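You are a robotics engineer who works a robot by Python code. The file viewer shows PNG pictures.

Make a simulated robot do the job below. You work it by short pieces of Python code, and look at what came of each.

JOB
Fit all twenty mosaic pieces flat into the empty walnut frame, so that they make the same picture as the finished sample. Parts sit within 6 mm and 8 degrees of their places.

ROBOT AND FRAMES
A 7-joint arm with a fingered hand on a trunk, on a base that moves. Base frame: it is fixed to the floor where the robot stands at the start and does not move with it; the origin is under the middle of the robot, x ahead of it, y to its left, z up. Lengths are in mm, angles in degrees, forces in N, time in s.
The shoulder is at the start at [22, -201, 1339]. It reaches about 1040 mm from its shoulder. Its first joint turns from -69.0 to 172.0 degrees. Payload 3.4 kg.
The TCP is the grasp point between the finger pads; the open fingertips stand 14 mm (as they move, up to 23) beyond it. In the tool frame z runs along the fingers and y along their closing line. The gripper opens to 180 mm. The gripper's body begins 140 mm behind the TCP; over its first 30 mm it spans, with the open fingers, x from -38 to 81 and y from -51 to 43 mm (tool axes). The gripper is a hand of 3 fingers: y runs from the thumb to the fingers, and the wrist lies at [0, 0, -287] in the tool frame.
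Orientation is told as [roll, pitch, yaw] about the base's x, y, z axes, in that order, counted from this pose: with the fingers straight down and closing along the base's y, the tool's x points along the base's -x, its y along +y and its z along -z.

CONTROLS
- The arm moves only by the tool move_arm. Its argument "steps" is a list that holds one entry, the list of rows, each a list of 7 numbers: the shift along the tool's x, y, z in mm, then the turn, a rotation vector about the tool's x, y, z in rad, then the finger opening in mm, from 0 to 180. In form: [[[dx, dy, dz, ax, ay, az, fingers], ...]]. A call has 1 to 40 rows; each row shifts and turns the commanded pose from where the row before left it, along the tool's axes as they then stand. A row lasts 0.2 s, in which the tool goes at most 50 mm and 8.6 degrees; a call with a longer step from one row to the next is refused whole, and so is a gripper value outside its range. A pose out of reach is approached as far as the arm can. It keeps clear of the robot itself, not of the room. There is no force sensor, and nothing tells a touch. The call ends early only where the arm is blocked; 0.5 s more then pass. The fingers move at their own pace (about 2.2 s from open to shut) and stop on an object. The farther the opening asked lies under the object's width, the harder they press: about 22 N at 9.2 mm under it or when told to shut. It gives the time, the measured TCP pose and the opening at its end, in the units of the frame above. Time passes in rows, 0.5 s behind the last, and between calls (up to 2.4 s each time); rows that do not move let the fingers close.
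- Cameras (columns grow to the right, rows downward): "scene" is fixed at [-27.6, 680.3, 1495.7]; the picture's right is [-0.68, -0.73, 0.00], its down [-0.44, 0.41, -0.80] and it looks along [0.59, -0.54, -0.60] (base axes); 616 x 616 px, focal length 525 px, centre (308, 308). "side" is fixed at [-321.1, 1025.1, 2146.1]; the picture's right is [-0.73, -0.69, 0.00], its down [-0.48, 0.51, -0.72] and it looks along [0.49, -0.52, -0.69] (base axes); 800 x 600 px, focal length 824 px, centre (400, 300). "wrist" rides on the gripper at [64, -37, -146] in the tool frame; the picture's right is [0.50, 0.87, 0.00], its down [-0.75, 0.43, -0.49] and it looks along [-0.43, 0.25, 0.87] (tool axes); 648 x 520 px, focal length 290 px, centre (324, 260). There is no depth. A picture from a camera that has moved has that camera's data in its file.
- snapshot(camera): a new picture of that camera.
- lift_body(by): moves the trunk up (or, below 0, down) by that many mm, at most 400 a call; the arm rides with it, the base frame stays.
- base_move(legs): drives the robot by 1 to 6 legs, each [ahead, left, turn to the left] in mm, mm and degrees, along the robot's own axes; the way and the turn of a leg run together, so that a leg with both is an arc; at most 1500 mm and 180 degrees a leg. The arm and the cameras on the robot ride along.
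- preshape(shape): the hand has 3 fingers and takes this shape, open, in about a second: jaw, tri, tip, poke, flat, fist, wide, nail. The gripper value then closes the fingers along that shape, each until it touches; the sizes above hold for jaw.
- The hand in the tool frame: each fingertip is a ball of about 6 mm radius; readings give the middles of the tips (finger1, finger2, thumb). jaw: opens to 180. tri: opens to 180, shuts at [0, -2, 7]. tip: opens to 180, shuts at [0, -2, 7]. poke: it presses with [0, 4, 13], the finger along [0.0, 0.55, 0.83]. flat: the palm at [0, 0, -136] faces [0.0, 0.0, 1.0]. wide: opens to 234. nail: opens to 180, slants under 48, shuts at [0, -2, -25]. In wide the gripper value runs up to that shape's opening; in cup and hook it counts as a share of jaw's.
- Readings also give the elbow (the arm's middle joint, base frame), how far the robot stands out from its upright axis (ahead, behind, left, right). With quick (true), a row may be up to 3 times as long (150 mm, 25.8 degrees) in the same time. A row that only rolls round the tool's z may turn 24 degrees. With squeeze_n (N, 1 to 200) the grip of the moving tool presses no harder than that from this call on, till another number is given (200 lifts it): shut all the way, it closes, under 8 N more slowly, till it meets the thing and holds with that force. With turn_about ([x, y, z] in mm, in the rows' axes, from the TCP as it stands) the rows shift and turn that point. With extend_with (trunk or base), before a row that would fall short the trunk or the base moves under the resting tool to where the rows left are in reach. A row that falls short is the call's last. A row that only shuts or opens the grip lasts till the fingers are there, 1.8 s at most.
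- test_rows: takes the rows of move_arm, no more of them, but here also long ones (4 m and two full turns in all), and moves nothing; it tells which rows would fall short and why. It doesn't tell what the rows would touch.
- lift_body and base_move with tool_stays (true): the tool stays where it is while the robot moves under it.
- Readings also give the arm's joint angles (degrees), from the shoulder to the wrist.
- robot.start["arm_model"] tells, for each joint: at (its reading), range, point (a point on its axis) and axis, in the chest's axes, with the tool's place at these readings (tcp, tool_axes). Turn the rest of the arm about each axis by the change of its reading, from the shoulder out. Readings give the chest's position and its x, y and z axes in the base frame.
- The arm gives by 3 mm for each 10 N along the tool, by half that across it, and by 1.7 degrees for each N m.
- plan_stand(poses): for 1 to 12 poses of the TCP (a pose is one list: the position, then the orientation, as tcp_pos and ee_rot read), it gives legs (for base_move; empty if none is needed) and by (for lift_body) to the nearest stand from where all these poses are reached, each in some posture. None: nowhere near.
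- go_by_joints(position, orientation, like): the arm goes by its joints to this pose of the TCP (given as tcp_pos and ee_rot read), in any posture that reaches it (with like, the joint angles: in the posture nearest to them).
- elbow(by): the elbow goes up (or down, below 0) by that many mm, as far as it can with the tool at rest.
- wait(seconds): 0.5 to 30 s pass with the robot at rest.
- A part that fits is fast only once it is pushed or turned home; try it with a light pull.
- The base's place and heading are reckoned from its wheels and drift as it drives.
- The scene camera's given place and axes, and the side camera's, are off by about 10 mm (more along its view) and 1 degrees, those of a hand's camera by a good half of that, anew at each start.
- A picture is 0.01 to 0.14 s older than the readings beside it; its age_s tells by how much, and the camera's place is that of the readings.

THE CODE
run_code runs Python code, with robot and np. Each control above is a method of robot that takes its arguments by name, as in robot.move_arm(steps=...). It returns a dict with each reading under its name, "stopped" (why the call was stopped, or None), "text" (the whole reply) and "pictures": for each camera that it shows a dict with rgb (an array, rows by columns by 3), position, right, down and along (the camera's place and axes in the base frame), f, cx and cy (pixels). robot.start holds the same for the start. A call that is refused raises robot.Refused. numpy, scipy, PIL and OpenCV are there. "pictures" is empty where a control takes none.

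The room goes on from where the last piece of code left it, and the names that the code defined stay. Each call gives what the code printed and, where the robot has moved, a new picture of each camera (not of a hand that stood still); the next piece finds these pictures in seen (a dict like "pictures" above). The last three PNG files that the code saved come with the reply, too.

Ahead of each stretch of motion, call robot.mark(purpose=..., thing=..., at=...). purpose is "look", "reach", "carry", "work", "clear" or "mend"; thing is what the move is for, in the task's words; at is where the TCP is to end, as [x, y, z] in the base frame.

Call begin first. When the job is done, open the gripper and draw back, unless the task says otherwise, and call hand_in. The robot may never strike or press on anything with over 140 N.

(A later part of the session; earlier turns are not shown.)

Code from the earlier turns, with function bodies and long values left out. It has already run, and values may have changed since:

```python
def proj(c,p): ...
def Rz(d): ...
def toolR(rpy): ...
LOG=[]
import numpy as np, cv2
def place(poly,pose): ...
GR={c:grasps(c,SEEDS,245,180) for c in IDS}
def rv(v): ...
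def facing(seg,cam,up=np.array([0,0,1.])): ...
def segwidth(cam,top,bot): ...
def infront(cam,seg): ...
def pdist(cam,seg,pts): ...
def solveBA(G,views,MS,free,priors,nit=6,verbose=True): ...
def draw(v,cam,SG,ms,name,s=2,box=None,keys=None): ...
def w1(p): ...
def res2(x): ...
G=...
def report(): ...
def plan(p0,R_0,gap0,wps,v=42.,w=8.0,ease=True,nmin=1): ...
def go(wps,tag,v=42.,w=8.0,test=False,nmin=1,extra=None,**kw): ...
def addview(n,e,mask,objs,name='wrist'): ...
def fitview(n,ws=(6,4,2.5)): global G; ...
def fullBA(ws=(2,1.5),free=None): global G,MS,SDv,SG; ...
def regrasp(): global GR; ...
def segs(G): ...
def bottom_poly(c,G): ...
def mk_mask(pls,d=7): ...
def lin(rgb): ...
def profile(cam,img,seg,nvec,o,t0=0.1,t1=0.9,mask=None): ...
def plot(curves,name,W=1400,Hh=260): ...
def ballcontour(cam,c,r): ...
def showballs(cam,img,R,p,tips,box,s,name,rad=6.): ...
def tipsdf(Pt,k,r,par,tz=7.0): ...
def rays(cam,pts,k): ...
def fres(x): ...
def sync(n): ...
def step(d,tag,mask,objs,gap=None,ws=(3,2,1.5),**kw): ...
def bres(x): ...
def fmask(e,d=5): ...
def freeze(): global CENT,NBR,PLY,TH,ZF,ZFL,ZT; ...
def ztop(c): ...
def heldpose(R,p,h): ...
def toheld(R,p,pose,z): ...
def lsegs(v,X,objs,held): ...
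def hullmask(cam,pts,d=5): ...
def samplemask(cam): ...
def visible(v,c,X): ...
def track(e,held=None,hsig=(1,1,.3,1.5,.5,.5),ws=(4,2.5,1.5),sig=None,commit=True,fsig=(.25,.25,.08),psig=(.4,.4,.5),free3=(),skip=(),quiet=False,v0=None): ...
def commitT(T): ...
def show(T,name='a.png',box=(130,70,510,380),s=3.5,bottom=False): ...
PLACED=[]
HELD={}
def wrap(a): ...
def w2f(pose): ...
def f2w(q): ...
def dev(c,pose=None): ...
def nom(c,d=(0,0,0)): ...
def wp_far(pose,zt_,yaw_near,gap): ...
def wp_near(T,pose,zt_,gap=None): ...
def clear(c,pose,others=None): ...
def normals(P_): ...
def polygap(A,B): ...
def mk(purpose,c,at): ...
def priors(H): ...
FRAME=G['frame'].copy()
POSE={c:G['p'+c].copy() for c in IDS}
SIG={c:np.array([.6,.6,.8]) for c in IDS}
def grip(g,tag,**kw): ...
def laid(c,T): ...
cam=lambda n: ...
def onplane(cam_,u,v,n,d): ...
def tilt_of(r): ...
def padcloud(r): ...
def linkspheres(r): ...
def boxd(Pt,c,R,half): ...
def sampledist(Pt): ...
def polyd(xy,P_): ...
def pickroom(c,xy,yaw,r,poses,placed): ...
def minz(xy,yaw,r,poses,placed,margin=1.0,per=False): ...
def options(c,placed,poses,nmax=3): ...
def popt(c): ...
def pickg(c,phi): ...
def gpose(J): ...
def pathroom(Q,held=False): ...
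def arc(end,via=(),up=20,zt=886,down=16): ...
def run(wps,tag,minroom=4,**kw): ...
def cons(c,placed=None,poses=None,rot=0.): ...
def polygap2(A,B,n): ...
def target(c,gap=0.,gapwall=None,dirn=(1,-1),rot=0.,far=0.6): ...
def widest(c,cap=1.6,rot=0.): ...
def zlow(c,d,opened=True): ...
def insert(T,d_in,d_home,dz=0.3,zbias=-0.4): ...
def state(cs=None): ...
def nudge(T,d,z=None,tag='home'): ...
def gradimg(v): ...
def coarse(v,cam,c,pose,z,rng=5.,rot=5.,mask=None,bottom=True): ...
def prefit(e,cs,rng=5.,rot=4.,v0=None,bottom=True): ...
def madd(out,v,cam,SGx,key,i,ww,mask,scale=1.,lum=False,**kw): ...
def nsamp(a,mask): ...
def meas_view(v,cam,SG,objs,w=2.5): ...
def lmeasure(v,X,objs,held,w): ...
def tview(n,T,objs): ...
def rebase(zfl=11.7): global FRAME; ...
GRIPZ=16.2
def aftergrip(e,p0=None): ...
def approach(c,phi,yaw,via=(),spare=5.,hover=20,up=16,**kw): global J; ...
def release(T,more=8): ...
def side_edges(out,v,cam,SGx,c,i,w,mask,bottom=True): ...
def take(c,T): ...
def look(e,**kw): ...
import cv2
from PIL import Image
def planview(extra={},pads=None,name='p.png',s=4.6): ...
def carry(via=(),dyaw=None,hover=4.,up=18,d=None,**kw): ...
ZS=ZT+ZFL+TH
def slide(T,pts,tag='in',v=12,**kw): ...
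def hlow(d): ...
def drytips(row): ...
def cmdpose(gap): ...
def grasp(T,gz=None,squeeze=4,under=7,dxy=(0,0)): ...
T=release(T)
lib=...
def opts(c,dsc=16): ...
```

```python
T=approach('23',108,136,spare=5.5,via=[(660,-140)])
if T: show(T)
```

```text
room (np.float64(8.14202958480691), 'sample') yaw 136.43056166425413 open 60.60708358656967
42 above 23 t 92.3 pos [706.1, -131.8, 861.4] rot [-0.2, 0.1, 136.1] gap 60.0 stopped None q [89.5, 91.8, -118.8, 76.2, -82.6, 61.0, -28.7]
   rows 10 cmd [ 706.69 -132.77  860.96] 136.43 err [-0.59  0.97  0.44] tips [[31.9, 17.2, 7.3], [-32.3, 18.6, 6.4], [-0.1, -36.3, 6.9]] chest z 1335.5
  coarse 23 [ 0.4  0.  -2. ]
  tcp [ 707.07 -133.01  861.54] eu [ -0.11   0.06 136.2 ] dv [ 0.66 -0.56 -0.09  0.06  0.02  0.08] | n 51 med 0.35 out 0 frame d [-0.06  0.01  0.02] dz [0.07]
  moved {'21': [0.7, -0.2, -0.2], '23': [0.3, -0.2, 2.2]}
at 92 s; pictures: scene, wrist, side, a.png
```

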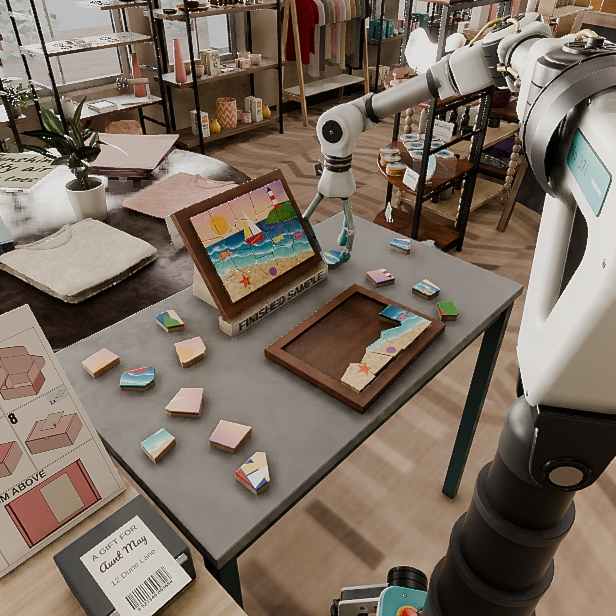

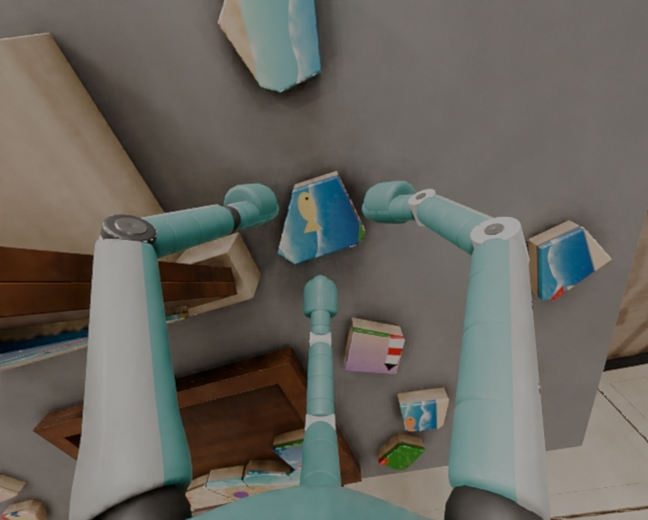

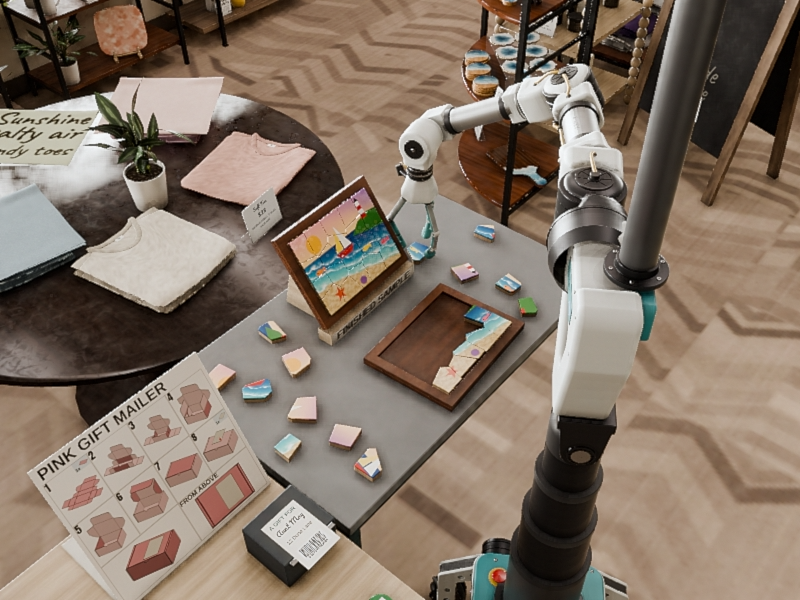

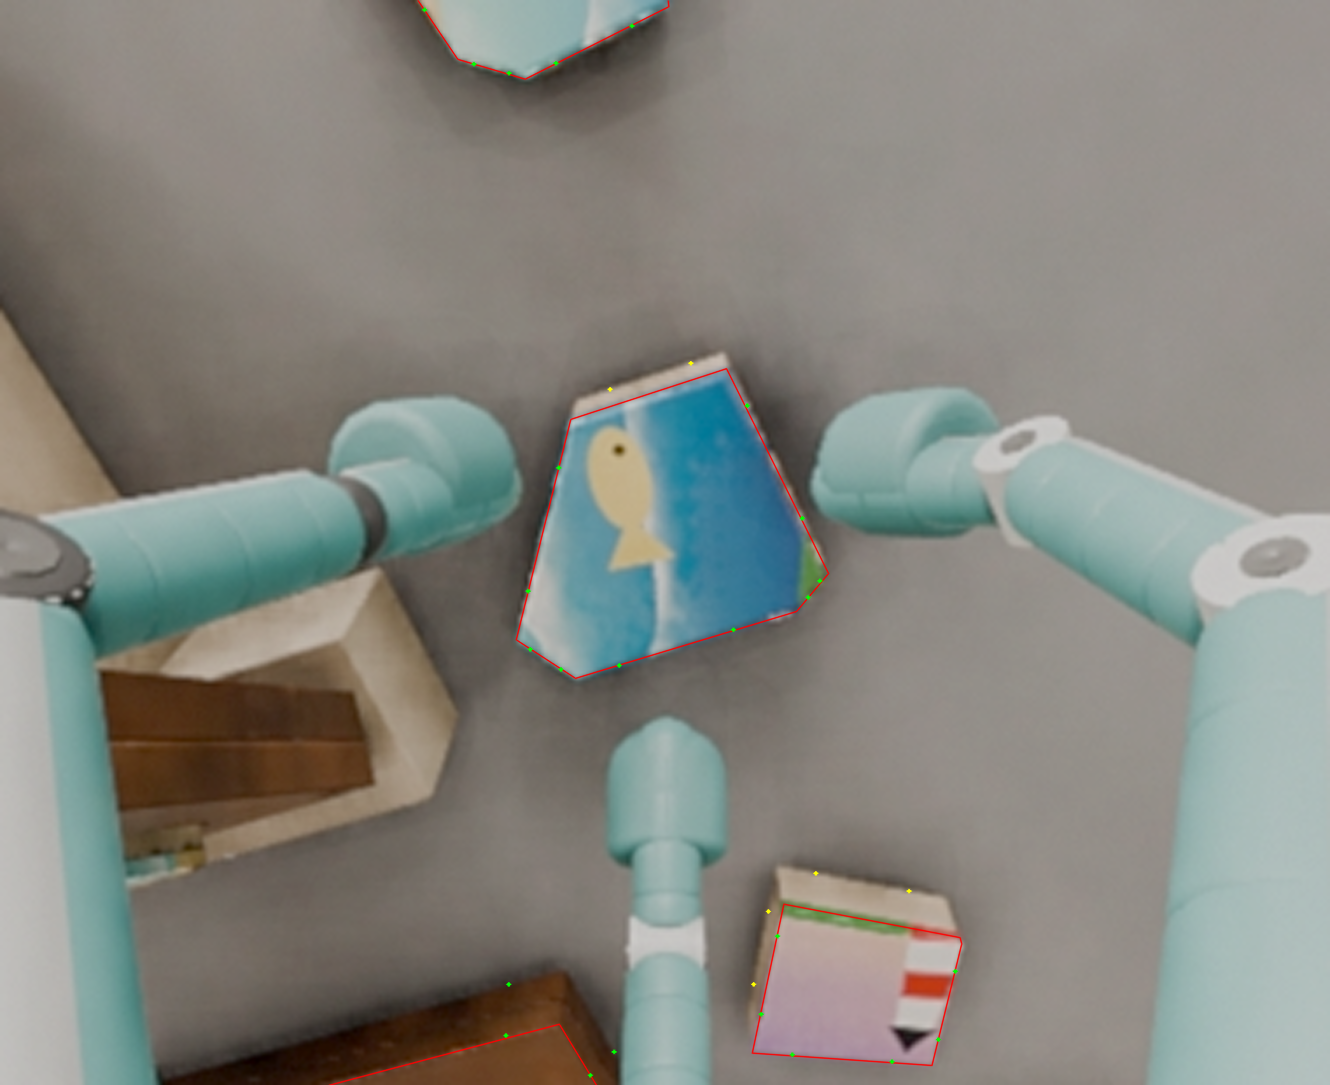

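```python
lib=r'''
import itertools
def drawboxes(cam,rgb,boxes,name='b.png',s=2):
    im=cv2.resize(rgb,None,fx=s,fy=s,interpolation=cv2.INTER_CUBIC)
    for c,R,h in boxes:
        V=np.array(list(itertools.product((-1,1),repeat=3)))
        for i,j in itertools.combinations(range(8),2):
            if (V[i]!=V[j]).sum()==1:
                P_=c+(np.linspace(V[i],V[j],40)*h)@R.T;ok=(P_-cam['position'])@cam['along']>15
                if ok.sum()>1: cv2.polylines(im,[np.round(np.clip(proj(cam,P_[ok]),-5000,5000)*s).astype(np.int32)],False,(255,0,0),1,cv2.LINE_AA)
    Image.fromarray(im).save(name)
sp=G['sample'];Rs=Rz(sp[3])@rv([sp[4],0,0]);Rb=Rz(sp[3])
BOX=[(sp[:3]+Rs@[0,0,-16],Rs,np.array([148,114.5,12])),(np.array([672,76.5,ZT+17]),Rb,np.array([152,15,19])),(np.array([765,88,ZT+40]),Rb,np.array([112,85,40]))]
'''
open('lib12.py','a').write(lib);exec(lib)
drawboxes(T['cam'],LOG[-1]['pics']['wrist']['rgb'],BOX)
xy,y=gpose(J);print(y,pickroom('23',xy,y,J['g']['r']+5.5,POSE,PLACED))
R=toolR([0,0,y]);p=np.r_[xy,ZT+TH+GRIPZ];ls=linkspheres(J['g']['r']+5.5);W=ls[:,:3]@R.T+p
for b in BOX:
    d=boxd(W,*b)-ls[:,3];i=d.argmin();print(d[i],W[i],ls[i])
```

```text
136.59118073890903 (np.float64(8.382267466877849), 'sample')
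8.382267466877849 [755.62 -81.95 907.96] [ -0.   -70.24 -67.    10.  ]
34.52756814189317 [ 658.44 -121.32  840.29] [-43.54  25.14   0.67  12.  ]
48.47626294886947 [754.25 -83.4  899.12] [ -0.   -68.24 -58.17  10.  ]
at 92 s; pictures: b.png
```

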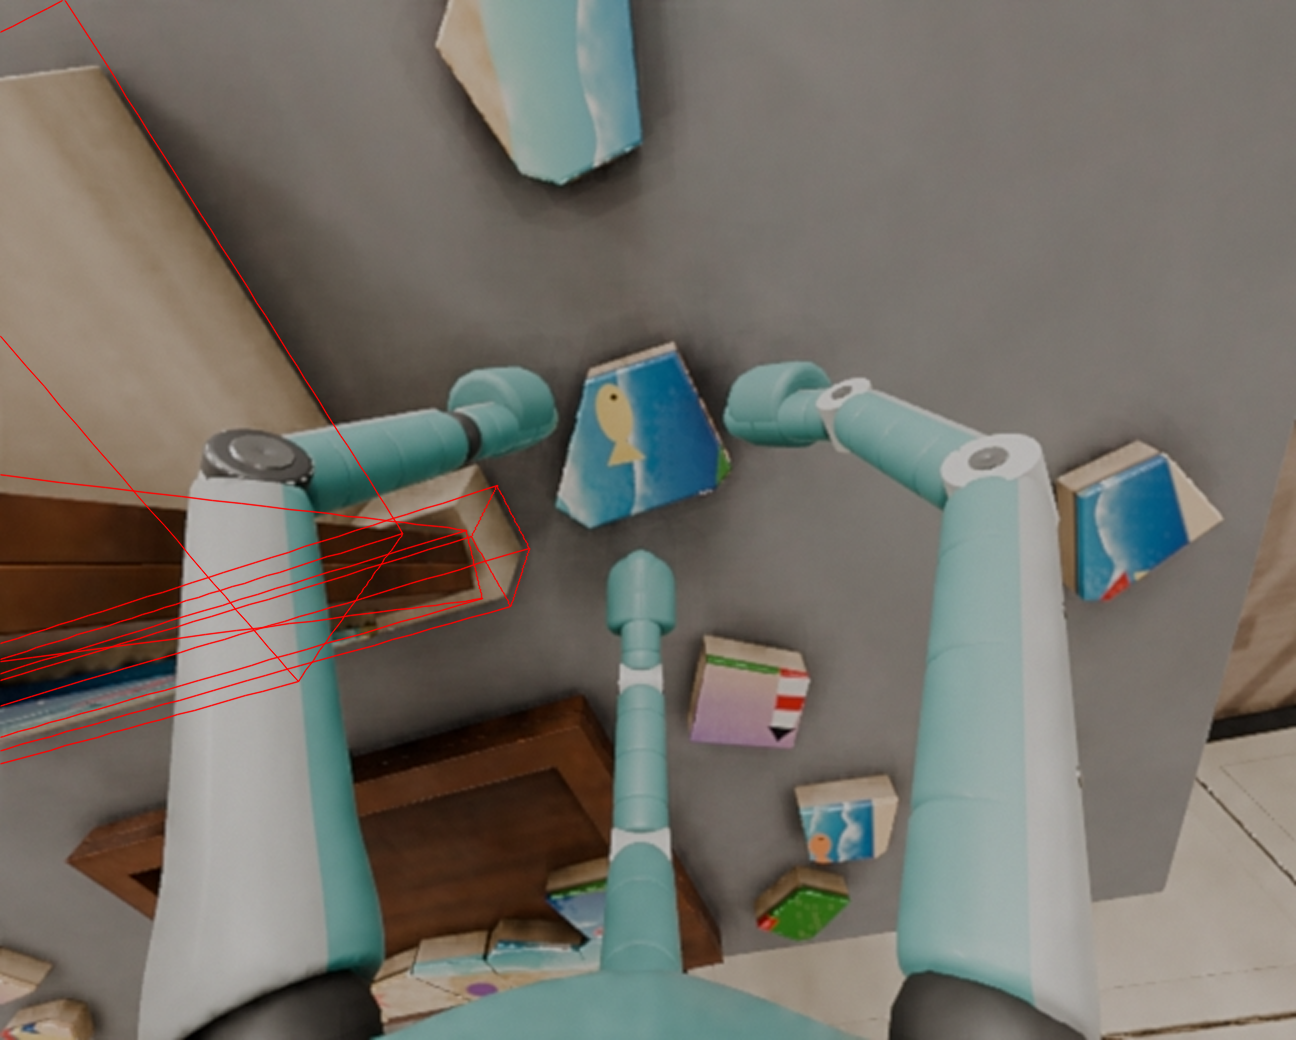

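```python
T=grasp(T);show(T,box=(245,160,395,305),s=7,bottom=True)
c='23';print(cons(c));print(widest(c),target(c,-.4,-.5));pose=nom(c,(0.8,-1.5,0));w=wp_far(pose,0,234,0)
planview({c:pose},(np.array(w[:2]),w[3],J['g']['r']-2.8))
```

```text
43 grip 23 t 94.6 pos [707.1, -133.3, 840.2] rot [-0.2, 0.0, 136.5] gap 46.6 stopped None q [86.9, 89.9, -120.6, 74.4, -80.2, 57.2, -30.1]
   rows 6 cmd [ 706.97 -132.74  840.56] 136.82 err [ 0.13 -0.56 -0.36] tips [[24.2, 15.1, 6.8], [-24.7, 14.9, 7.0], [0.4, -28.1, 7.0]] chest z 1335.5
  coarse 23 [-1.2 -0.4 -2. ]
  free fit z,tilt [-0.46  0.06  1.75] +- [1.26 1.62 0.81]
  tcp [ 706.4  -133.47  839.85] eu [ -0.13  -0.   136.68] dv [-0.16 -0.78 -0.   -0.03  0.07  0.12] | n 44 med 0.37 out 0 frame d [-0.05  0.08 -0.03] dz [0.13]
  moved {'23': [-0.0, -0.2, 0.5]}
held [ 0.38 -0.96 15.1  40.37 -0.13  0.  ]
  grip centre in tool [-0.06  0.32 15.1 ] width 49.6 read 46.6 edges 6
[('24', array([0.99, 0.11]), np.float64(-1.6414257494022166)), ('34', array([ 0.64, -0.77]), np.float64(1.5645910374011294)), ('33', array([-0.48, -0.88]), np.float64(0.7943924793901491))]
(array([-3.59,  2.89,  0.  ]), np.float64(1.6)) [-1.17 -0.72  0.  ]
at 95 s; pictures: scene, wrist, side, a.png, p.png
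```

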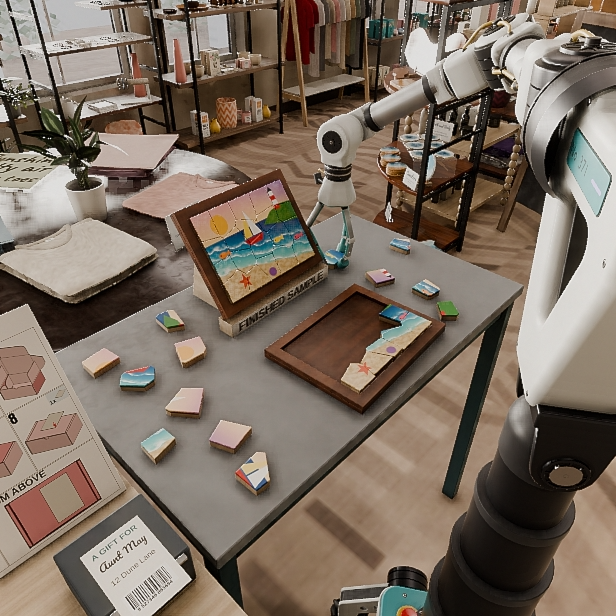

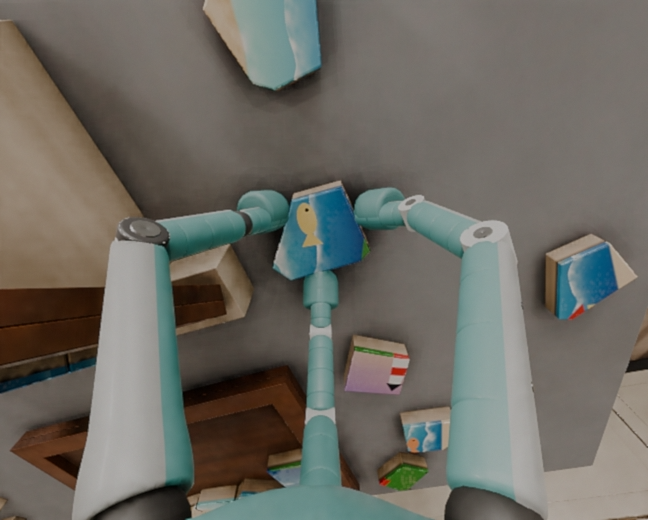

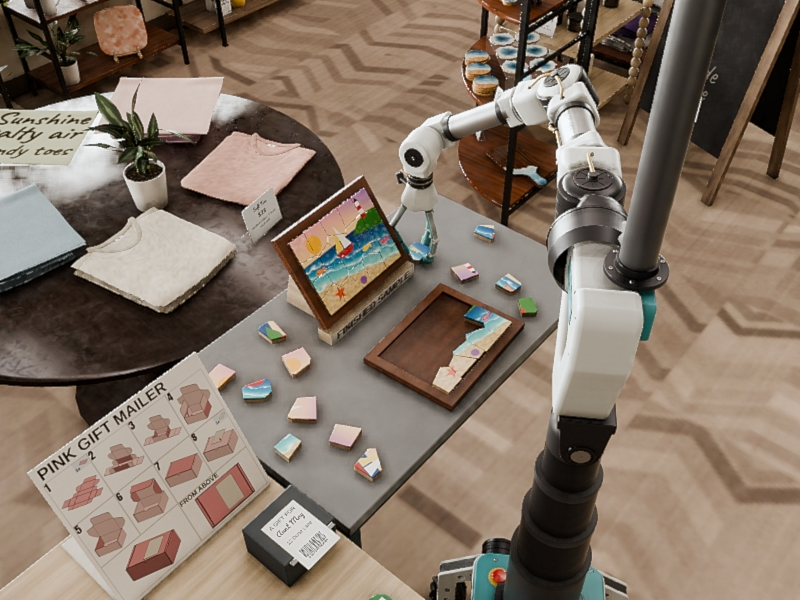

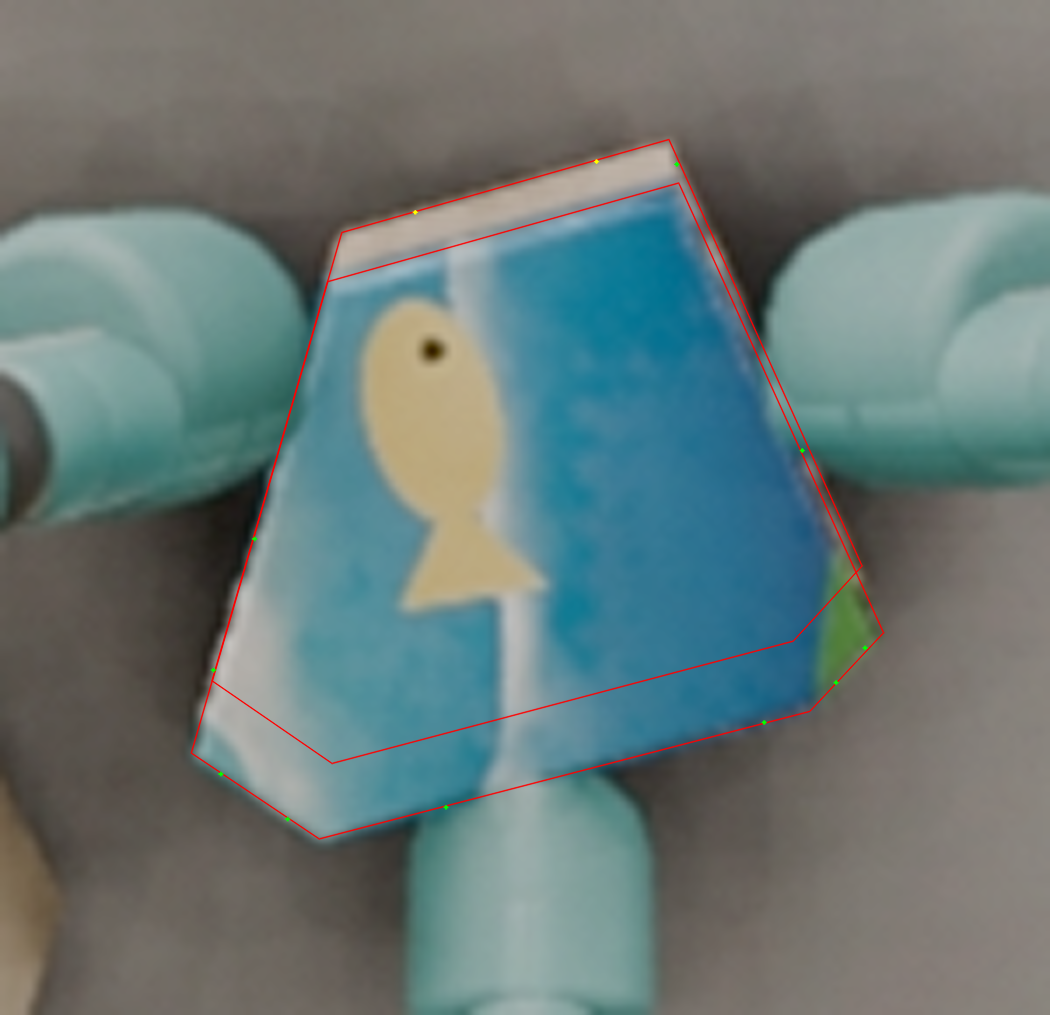

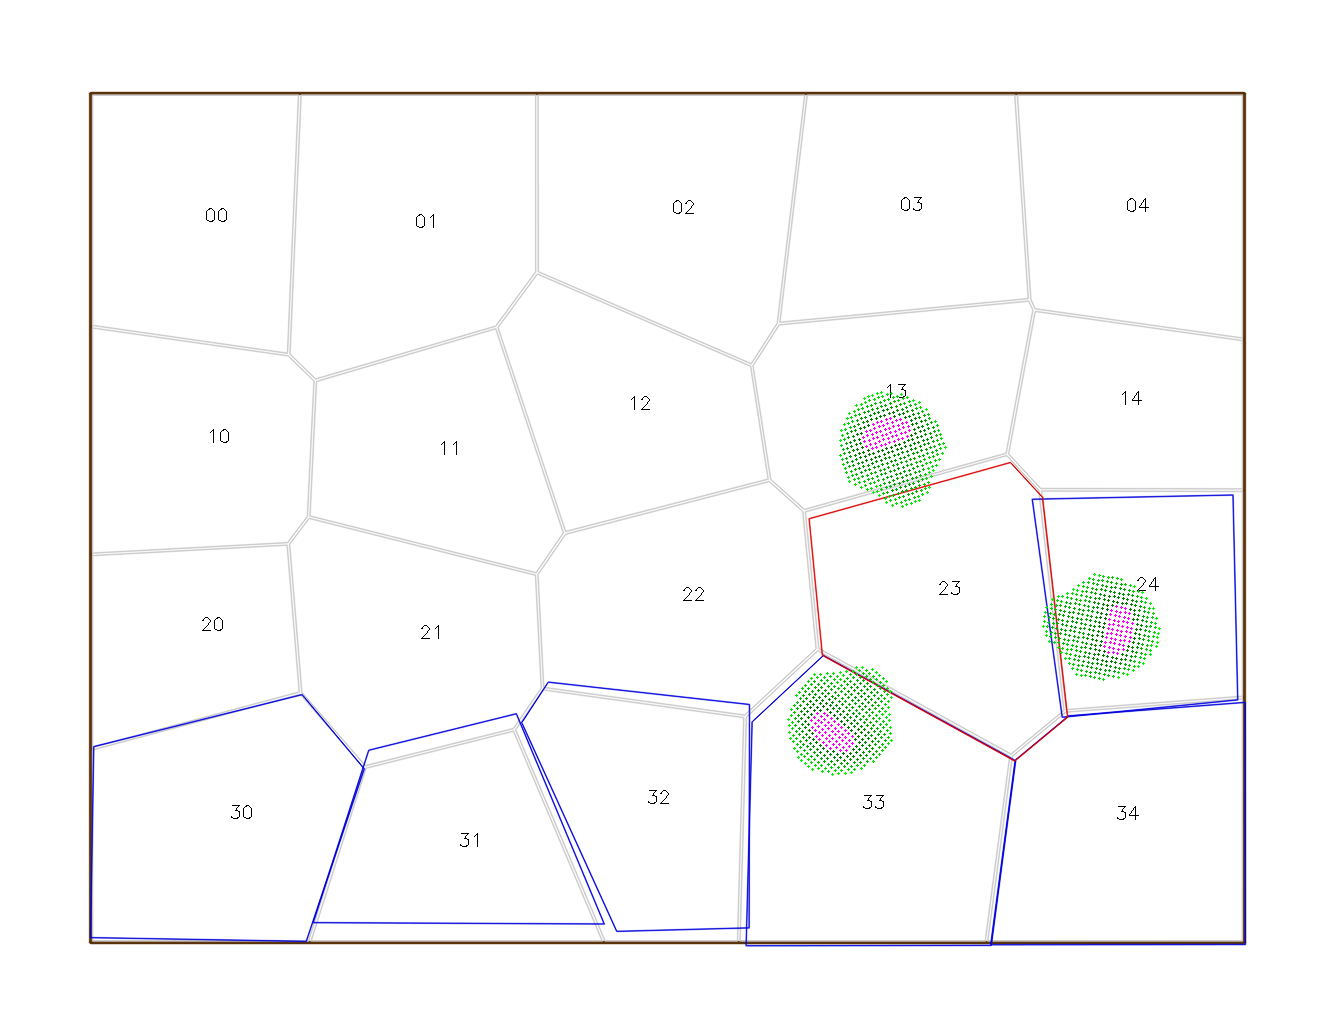

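```python
lib=r'''
def commitT(T):
    near=np.hypot(*(T['p'][:2]-FRAME[:2]))<165
    if near: FRAME[:]=T['X']['frame']
    for c in T['objs'][1:]:
        if c==T['held']: HELD['h']=T['X']['h'].copy()
        elif c not in PLACED:
            POSE[c]=T['X'][c][:3].copy();SIG[c]=np.maximum(T['SD'][c][:3],[.2,.2,.3])
        elif near and np.hypot(*(T['p'][:2]-POSE[c][:2]))<170: POSE[c]=T['X'][c][:3].copy()
'''
open('lib12.py','a').write(lib);exec(lib)
Tq=LOG[41]['T'];FRAME[:]=Tq['X']['frame']
for c in PLACED: POSE[c]=Tq['X'][c][:3].copy()
state();print(widest('23'))
T=carry(d=(-3.4,2.8,0),via=[(630,-150)])
if T: show(T); print([(d,round(hlow(d),1)) for d in [(-3.4,2.8,0),(0.9,-1.4,0)]])
```

```text
34 dev [ 0.47 -0.84  0.08] {'24': -0.4, 'R': -0.05, 'B': -0.55, '33': -0.22}
   33 dev [ 1.21 -0.99 -0.04] {'34': -0.22, 'B': -0.67, '32': -0.57}
   32 dev [1.65 2.09 1.5 ] {'33': -0.57, 'B': 2.19, '31': 0.3}
   31 dev [ 0.43  3.73 -0.27] {'32': 0.3, 'B': 3.92, '30': -0.31}
   30 dev [-0.13  0.12 -0.98] {'31': -0.31, 'B': 0.16, 'L': -0.13}
   24 dev [-1.19 -1.64  1.07] {'R': 1.23, '34': -0.4}
(array([-3.18,  2.64,  0.  ]), np.float64(1.6))
entry (-3.4, 2.8, 0) {'24': 1.8, '34': 5.82, '33': 1.64} home [-0.88 -0.8   0.  ]
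44 hover 23 t 98.8 pos [453.0, 0.2, 869.7] rot [-0.4, 0.0, -124.1] gap 46.0 stopped None q [84.7, 102.9, -117.8, 127.8, -110.9, 63.6, -81.5]
   rows 15 cmd [451.94   0.93 869.49] 235.96 err [ 1.06 -0.73  0.21] tips [[25.8, 13.9, 7.0], [-24.7, 14.9, 7.0], [-0.1, -28.9, 6.8]] chest z 1337.2
  tcp [452.29   1.46 869.67] eu [  -0.37   -0.   -124.08] dv [-0.02  0.65 -0.23 -0.07 -0.01  0.04] | n 44 med 0.36 out 1 frame d [-0.09  0.12 -0.08] dz [0.48]
  held [ 0.85 -1.14 15.22 41.15  0.08  0.33] +- [0.24 0.17 0.28 0.3  0.49 0.49] change [ 0.47 -0.18  0.12  0.78  0.21  0.32] edges 6 
   world [451.73   2.86 -82.93] top 854.45 lean [ 0.19 -0.52]
  moved {'24': [0.4, -0.2, 0.3]}
  dev [-4.27  3.44  0.82] gaps {'24': 3.1, '34': 6.92, '33': 1.33} bottom over floor 18.0
[((-3.4, 2.8, 0), np.float64(10.1)), ((0.9, -1.4, 0), np.float64(10.1))]
at 99 s; pictures: scene, wrist, side, a.png
```

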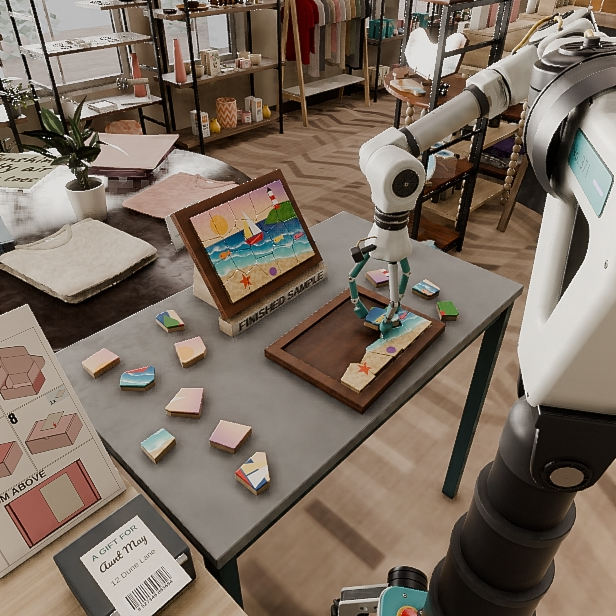

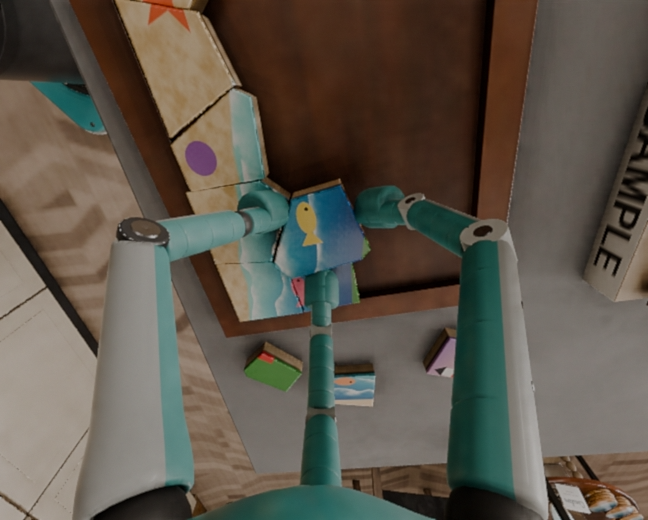

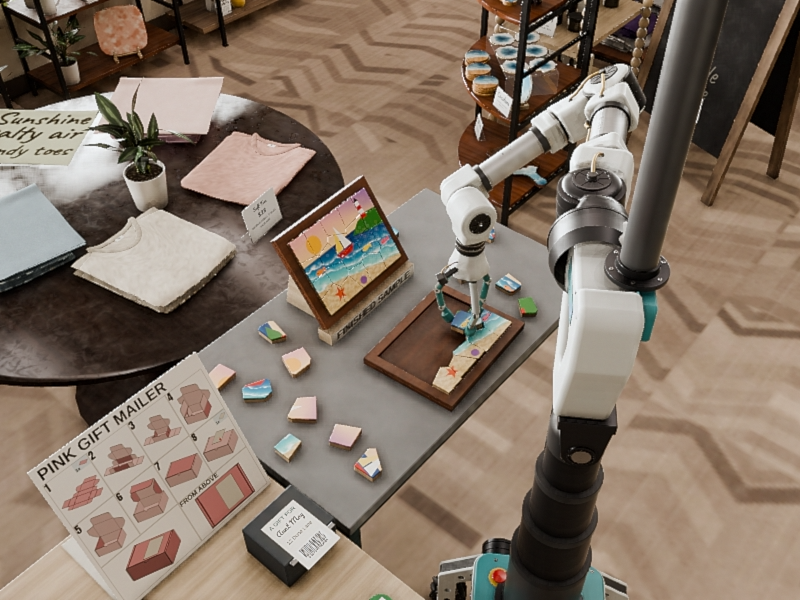

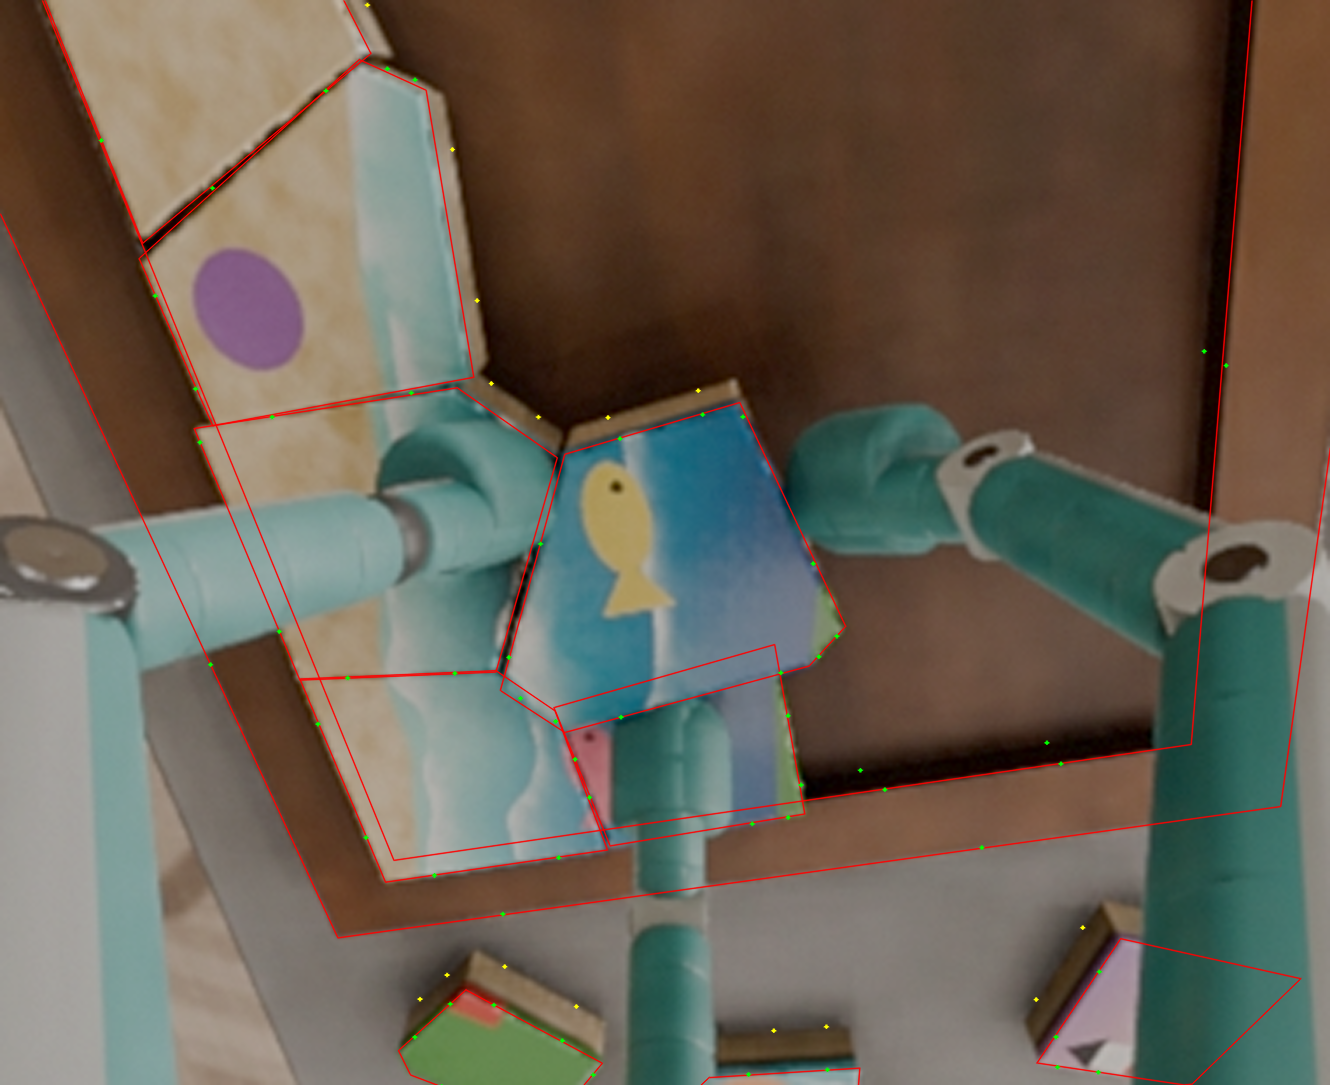

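```python
T=slide(T,[((-4.0,3.4,0),11.0),((0.9,-1.5,0),11.0)]); show(T); state(['24','33','34'])
```

```text
45 in 23 t 99.9 pos [448.5, -3.3, 863.7] rot [0.0, 0.0, -125.0] gap 45.7 stopped None q [83.7, 103.0, -118.5, 127.9, -112.3, 62.4, -80.0]
   rows 3 tips [[25.8, 13.9, 7.0], [-24.3, 14.7, 7.0], [-0.1, -28.9, 6.8]]
  tcp [447.99  -3.54 862.44] eu [  -0.01   -0.08 -124.98] dv [ 0.47  0.07 -0.78 -0.09  0.01  0.07] | n 44 med 0.39 out 2 frame d [-0.01  0.12 -0.03] dz [0.27]
  held [ 1.15 -1.12 15.36 41.51  0.58  0.45] +- [0.24 0.18 0.28 0.33 0.52 0.5 ] change [0.26 0.05 0.26 0.35 0.6  0.29] edges 6 
   world [447.72  -1.97 -83.48] top 847.08 lean [ 0.27 -0.64]
  moved {'24': [-0.3, -0.9, -0.4]}
  dev [ 0.21 -1.04  0.31] gaps {'24': 0.18, '34': 0.99, '33': -0.4} bottom over floor 10.6
   24 dev [ 0.21 -1.33  1.06] {'R': -0.17, '34': -0.09}
   33 dev [ 1.73 -0.85  0.06] {'34': -0.05, 'B': -0.55, '32': 0.08}
   34 dev [ 1.12 -0.91  0.02] {'24': -0.09, 'R': -0.68, 'B': -0.59, '33': -0.05}
at 100 s; pictures: scene, wrist, side, a.png
```

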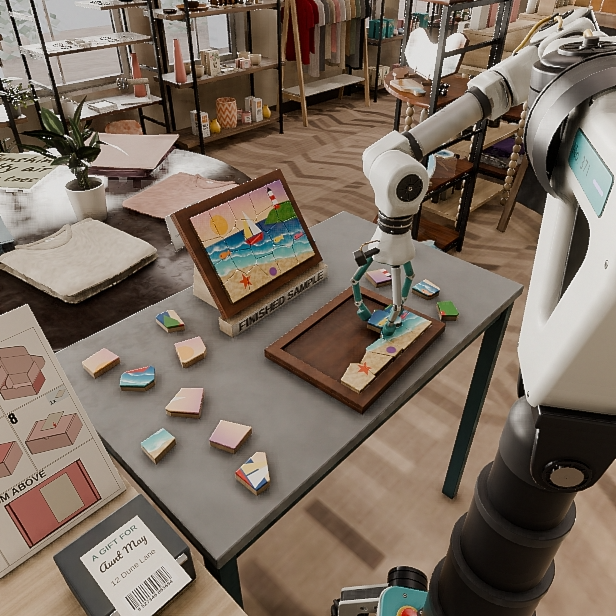

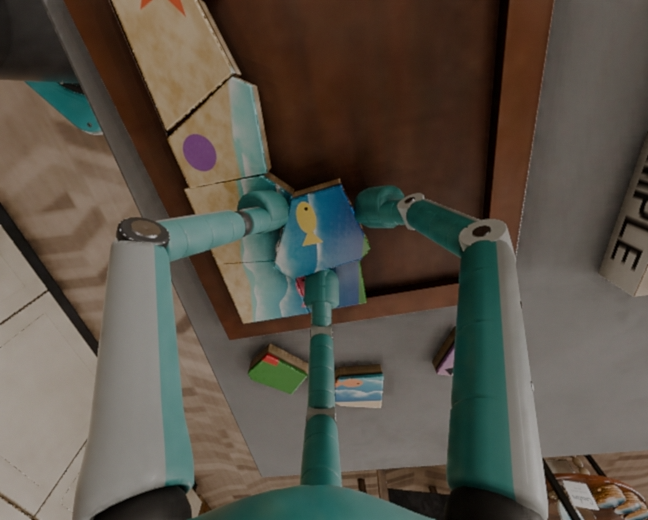

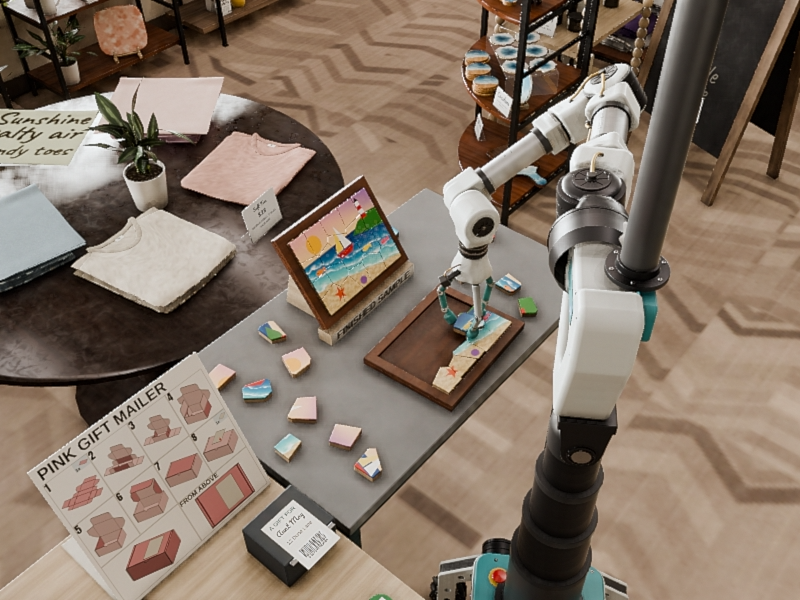

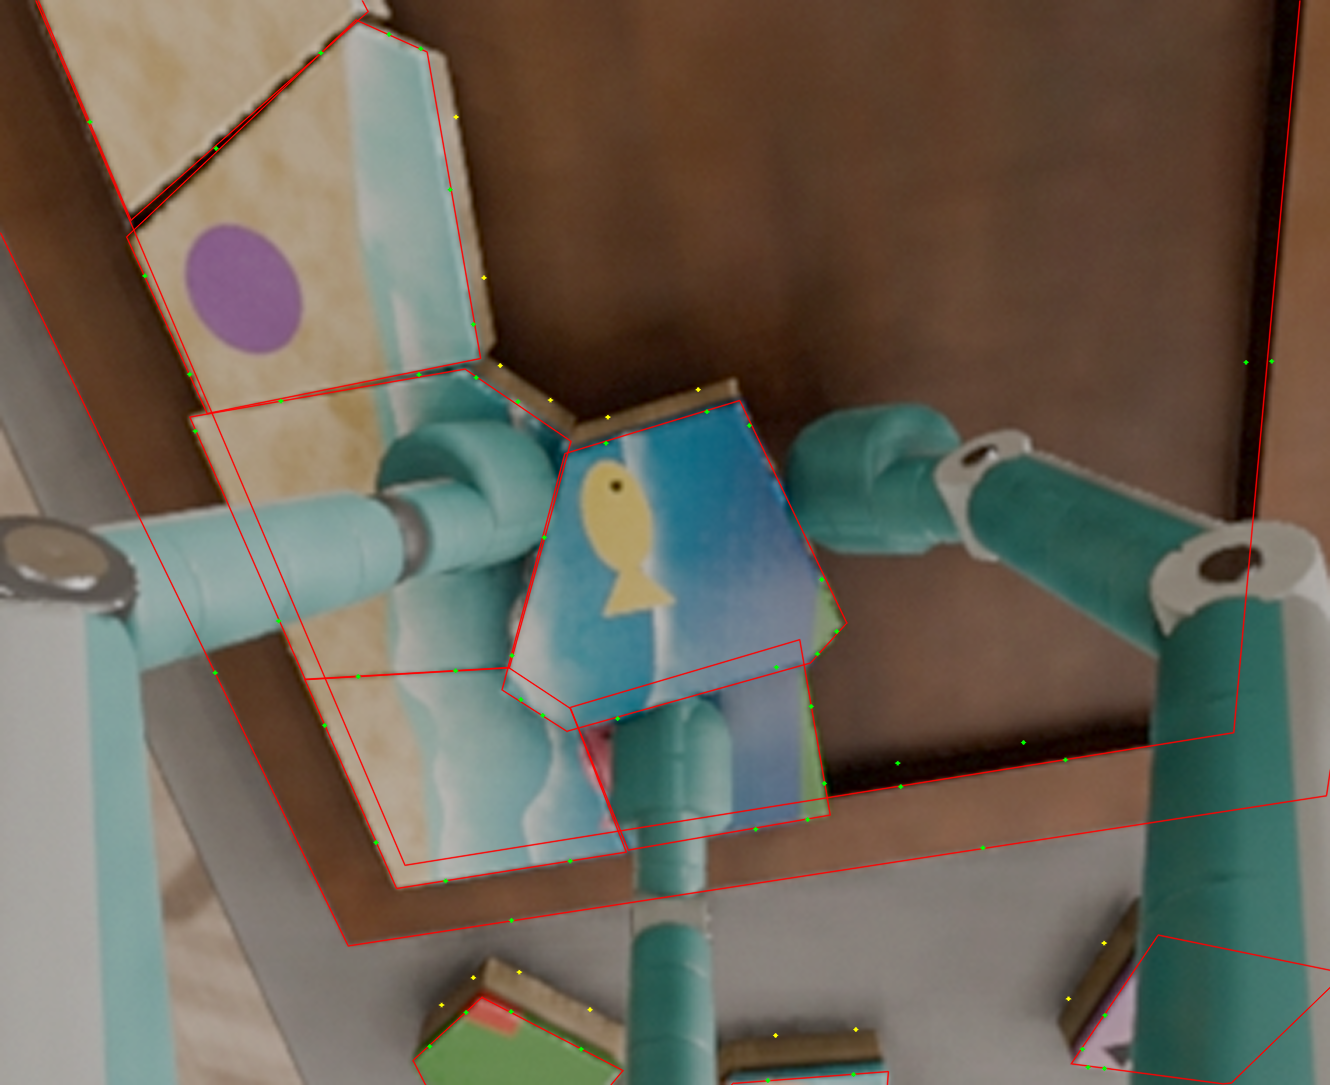

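```python
T=release(T); show(T); opts('22')
```

```text
46 open 23 t 101.1 pos [448.3, -3.5, 863.7] rot [0.0, 0.0, -125.0] gap 52.3 stopped None q [83.7, 103.1, -118.5, 127.9, -112.3, 62.4, -80.1]
   tips [[29.5, 15.9, 8.4], [-27.2, 16.9, 6.9], [-0.3, -33.3, 6.5]]
  free fit [ 1.26 -1.23  0.2 ] z,tilt [-1.55 -0.43 -1.34] +- [2.15 1.51 2.59] dz [0.23]
  tcp [447.73  -3.62 862.41] eu [  -0.03   -0.08 -125.  ] dv [ 0.4   0.17 -0.76 -0.08  0.01  0.06] | n 45 med 0.37 out 1 frame d [-0.    0.07 -0.03] dz [0.22]
  moved {'23': [-0.4, -0.6, -0.1]}
   23 dev [ 0.82 -1.5   0.24] {'24': 0.04, '34': 0.22, '33': -0.53}
phi   3 r 30.0 mg 10.4 off [ 3. 18. 19.] sc 22 drop [-4.8  9.1  9.1] | 85->129 (thumb 123) room 19 00; 205->249 (thumb 243) room 19 00; 325->369 (thumb 3) room 19 00; 
phi   7 r 30.1 mg 13.2 off [ 1. 22. 15.] sc 26 drop [-4.8  9.1  9.1] | 89->133 (thumb 127) room 17 00; 209->253 (thumb 247) room 17 00; 329->373 (thumb 7) room 17 00; 
phi 119 r 30.2 mg 7.6 off [14. 23.  7.] sc 28 drop [-4.8  9.1  9.1] | 81->125 (thumb 119) room 21 00; 201->245 (thumb 239) room 21 00; 321->365 (thumb 359) room 21 00; 
phi  11 r 30.3 mg 11.3 off [ 5. 26. 11.] sc 32 drop [-4.8  9.1  9.1] | 93->137 (thumb 131) room 16 00; 213->257 (thumb 251) room 16 00; 333->377 (thumb 11) room 16 00; 
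phi  42 r 34.9 mg 3.9 off [ 6. 16. 20.] sc 36 drop [ 1.3  9.1 -4.8] | 4->48 (thumb 42) room 12 00; 124->168 (thumb 162) room 12 00; 244->288 (thumb 282) room 12 00; 
phi  15 r 30.6 mg 9.3 off [ 9. 30.  7.] sc 37 drop [-4.8  9.1  9.1] | 97->141 (thumb 135) room 15 00; 217->261 (thumb 255) room 15 00; 337->381 (thumb 15) room 15 00;
at 101 s; pictures: scene, wrist, side, a.png
```

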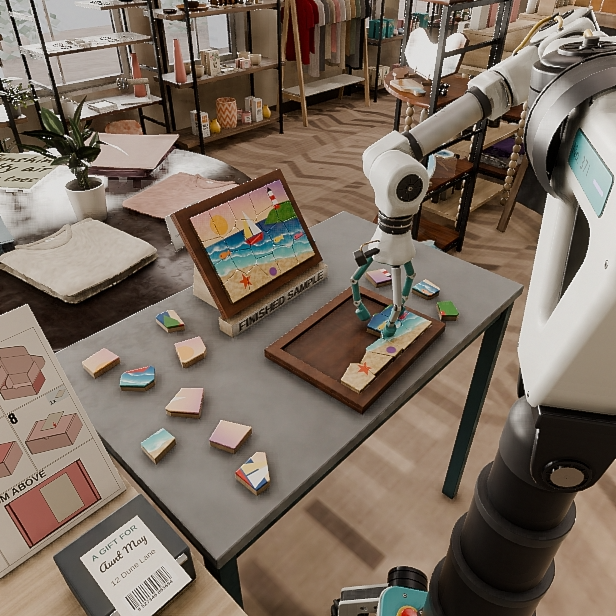

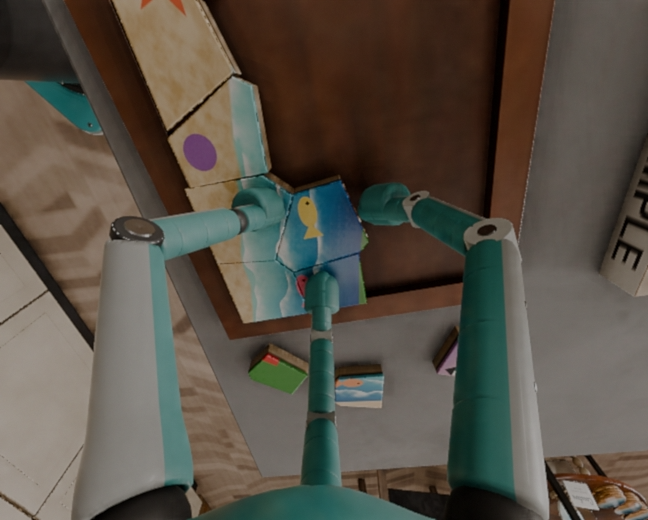

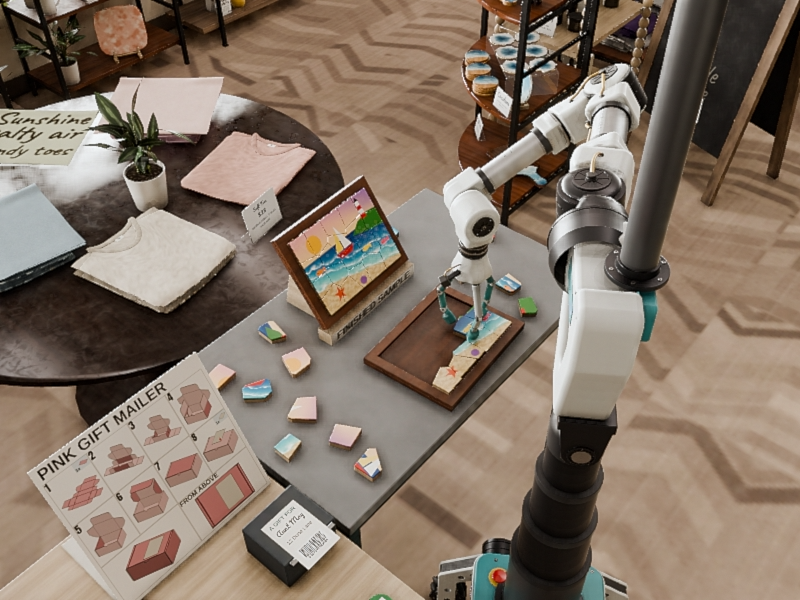

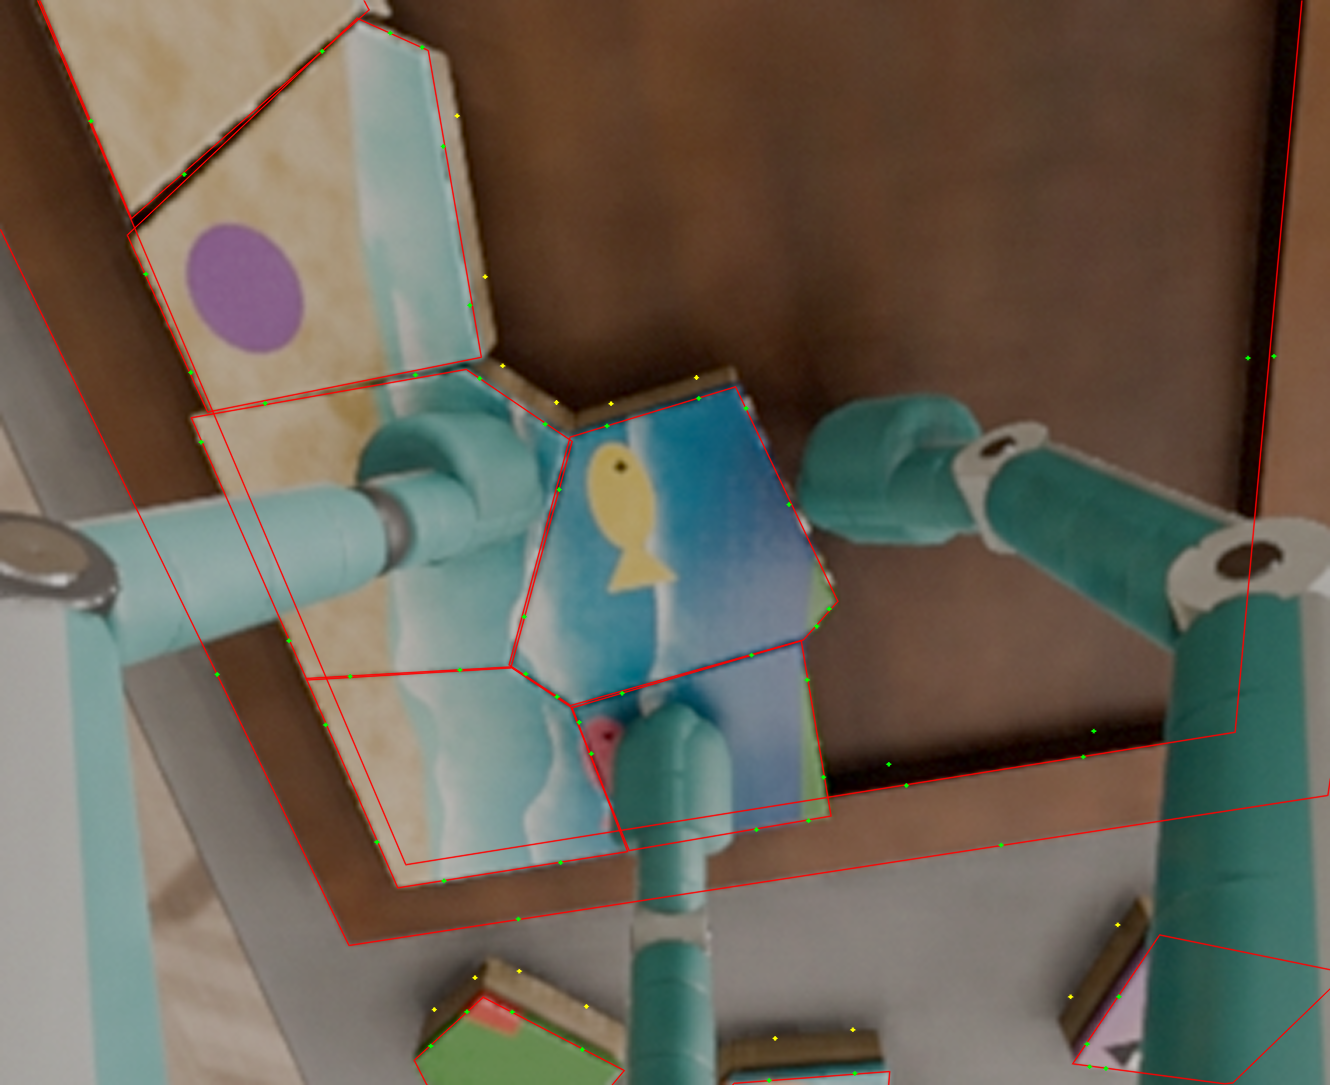

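```python
T=approach('22',4,206,spare=6,via=[(555,290)])
if T: show(T); print(LOG[-1]['elbow'])
```

```text
room (np.float64(18.63679001228793), '00') yaw 205.93928816583957 open 60.09165859466614
47 above 22 t 105.3 pos [657.6, 422.1, 861.7] rot [-0.1, 0.1, -154.1] gap 60.8 stopped None q [82.0, 31.5, -106.5, 63.5, -87.3, 68.1, -48.5]
   rows 15 cmd [657.58 421.29 860.96] 205.94 err [0.02 0.81 0.74] tips [[31.9, 17.9, 7.3], [-30.9, 17.6, 6.6], [-0.2, -35.9, 6.7]] chest z 1340.4
  coarse 22 [-0.4 -0.4  0. ]
  tcp [658.19 421.39 861.15] eu [  -0.15    0.15 -154.1 ] dv [ 0.7   0.01 -0.36  0.07 -0.01  0.01] | n 41 med 0.27 out 0 frame d [ 0.   -0.08 -0.01] dz [0.]
  moved {'00': [-0.4, -0.0, -0.2], '01': [-0.3, 0.0, -0.5], '03': [0.4, 0.2, 0.2]}
[556.7, 103.9, 1280.2]
at 105 s; pictures: scene, wrist, side, a.png
```

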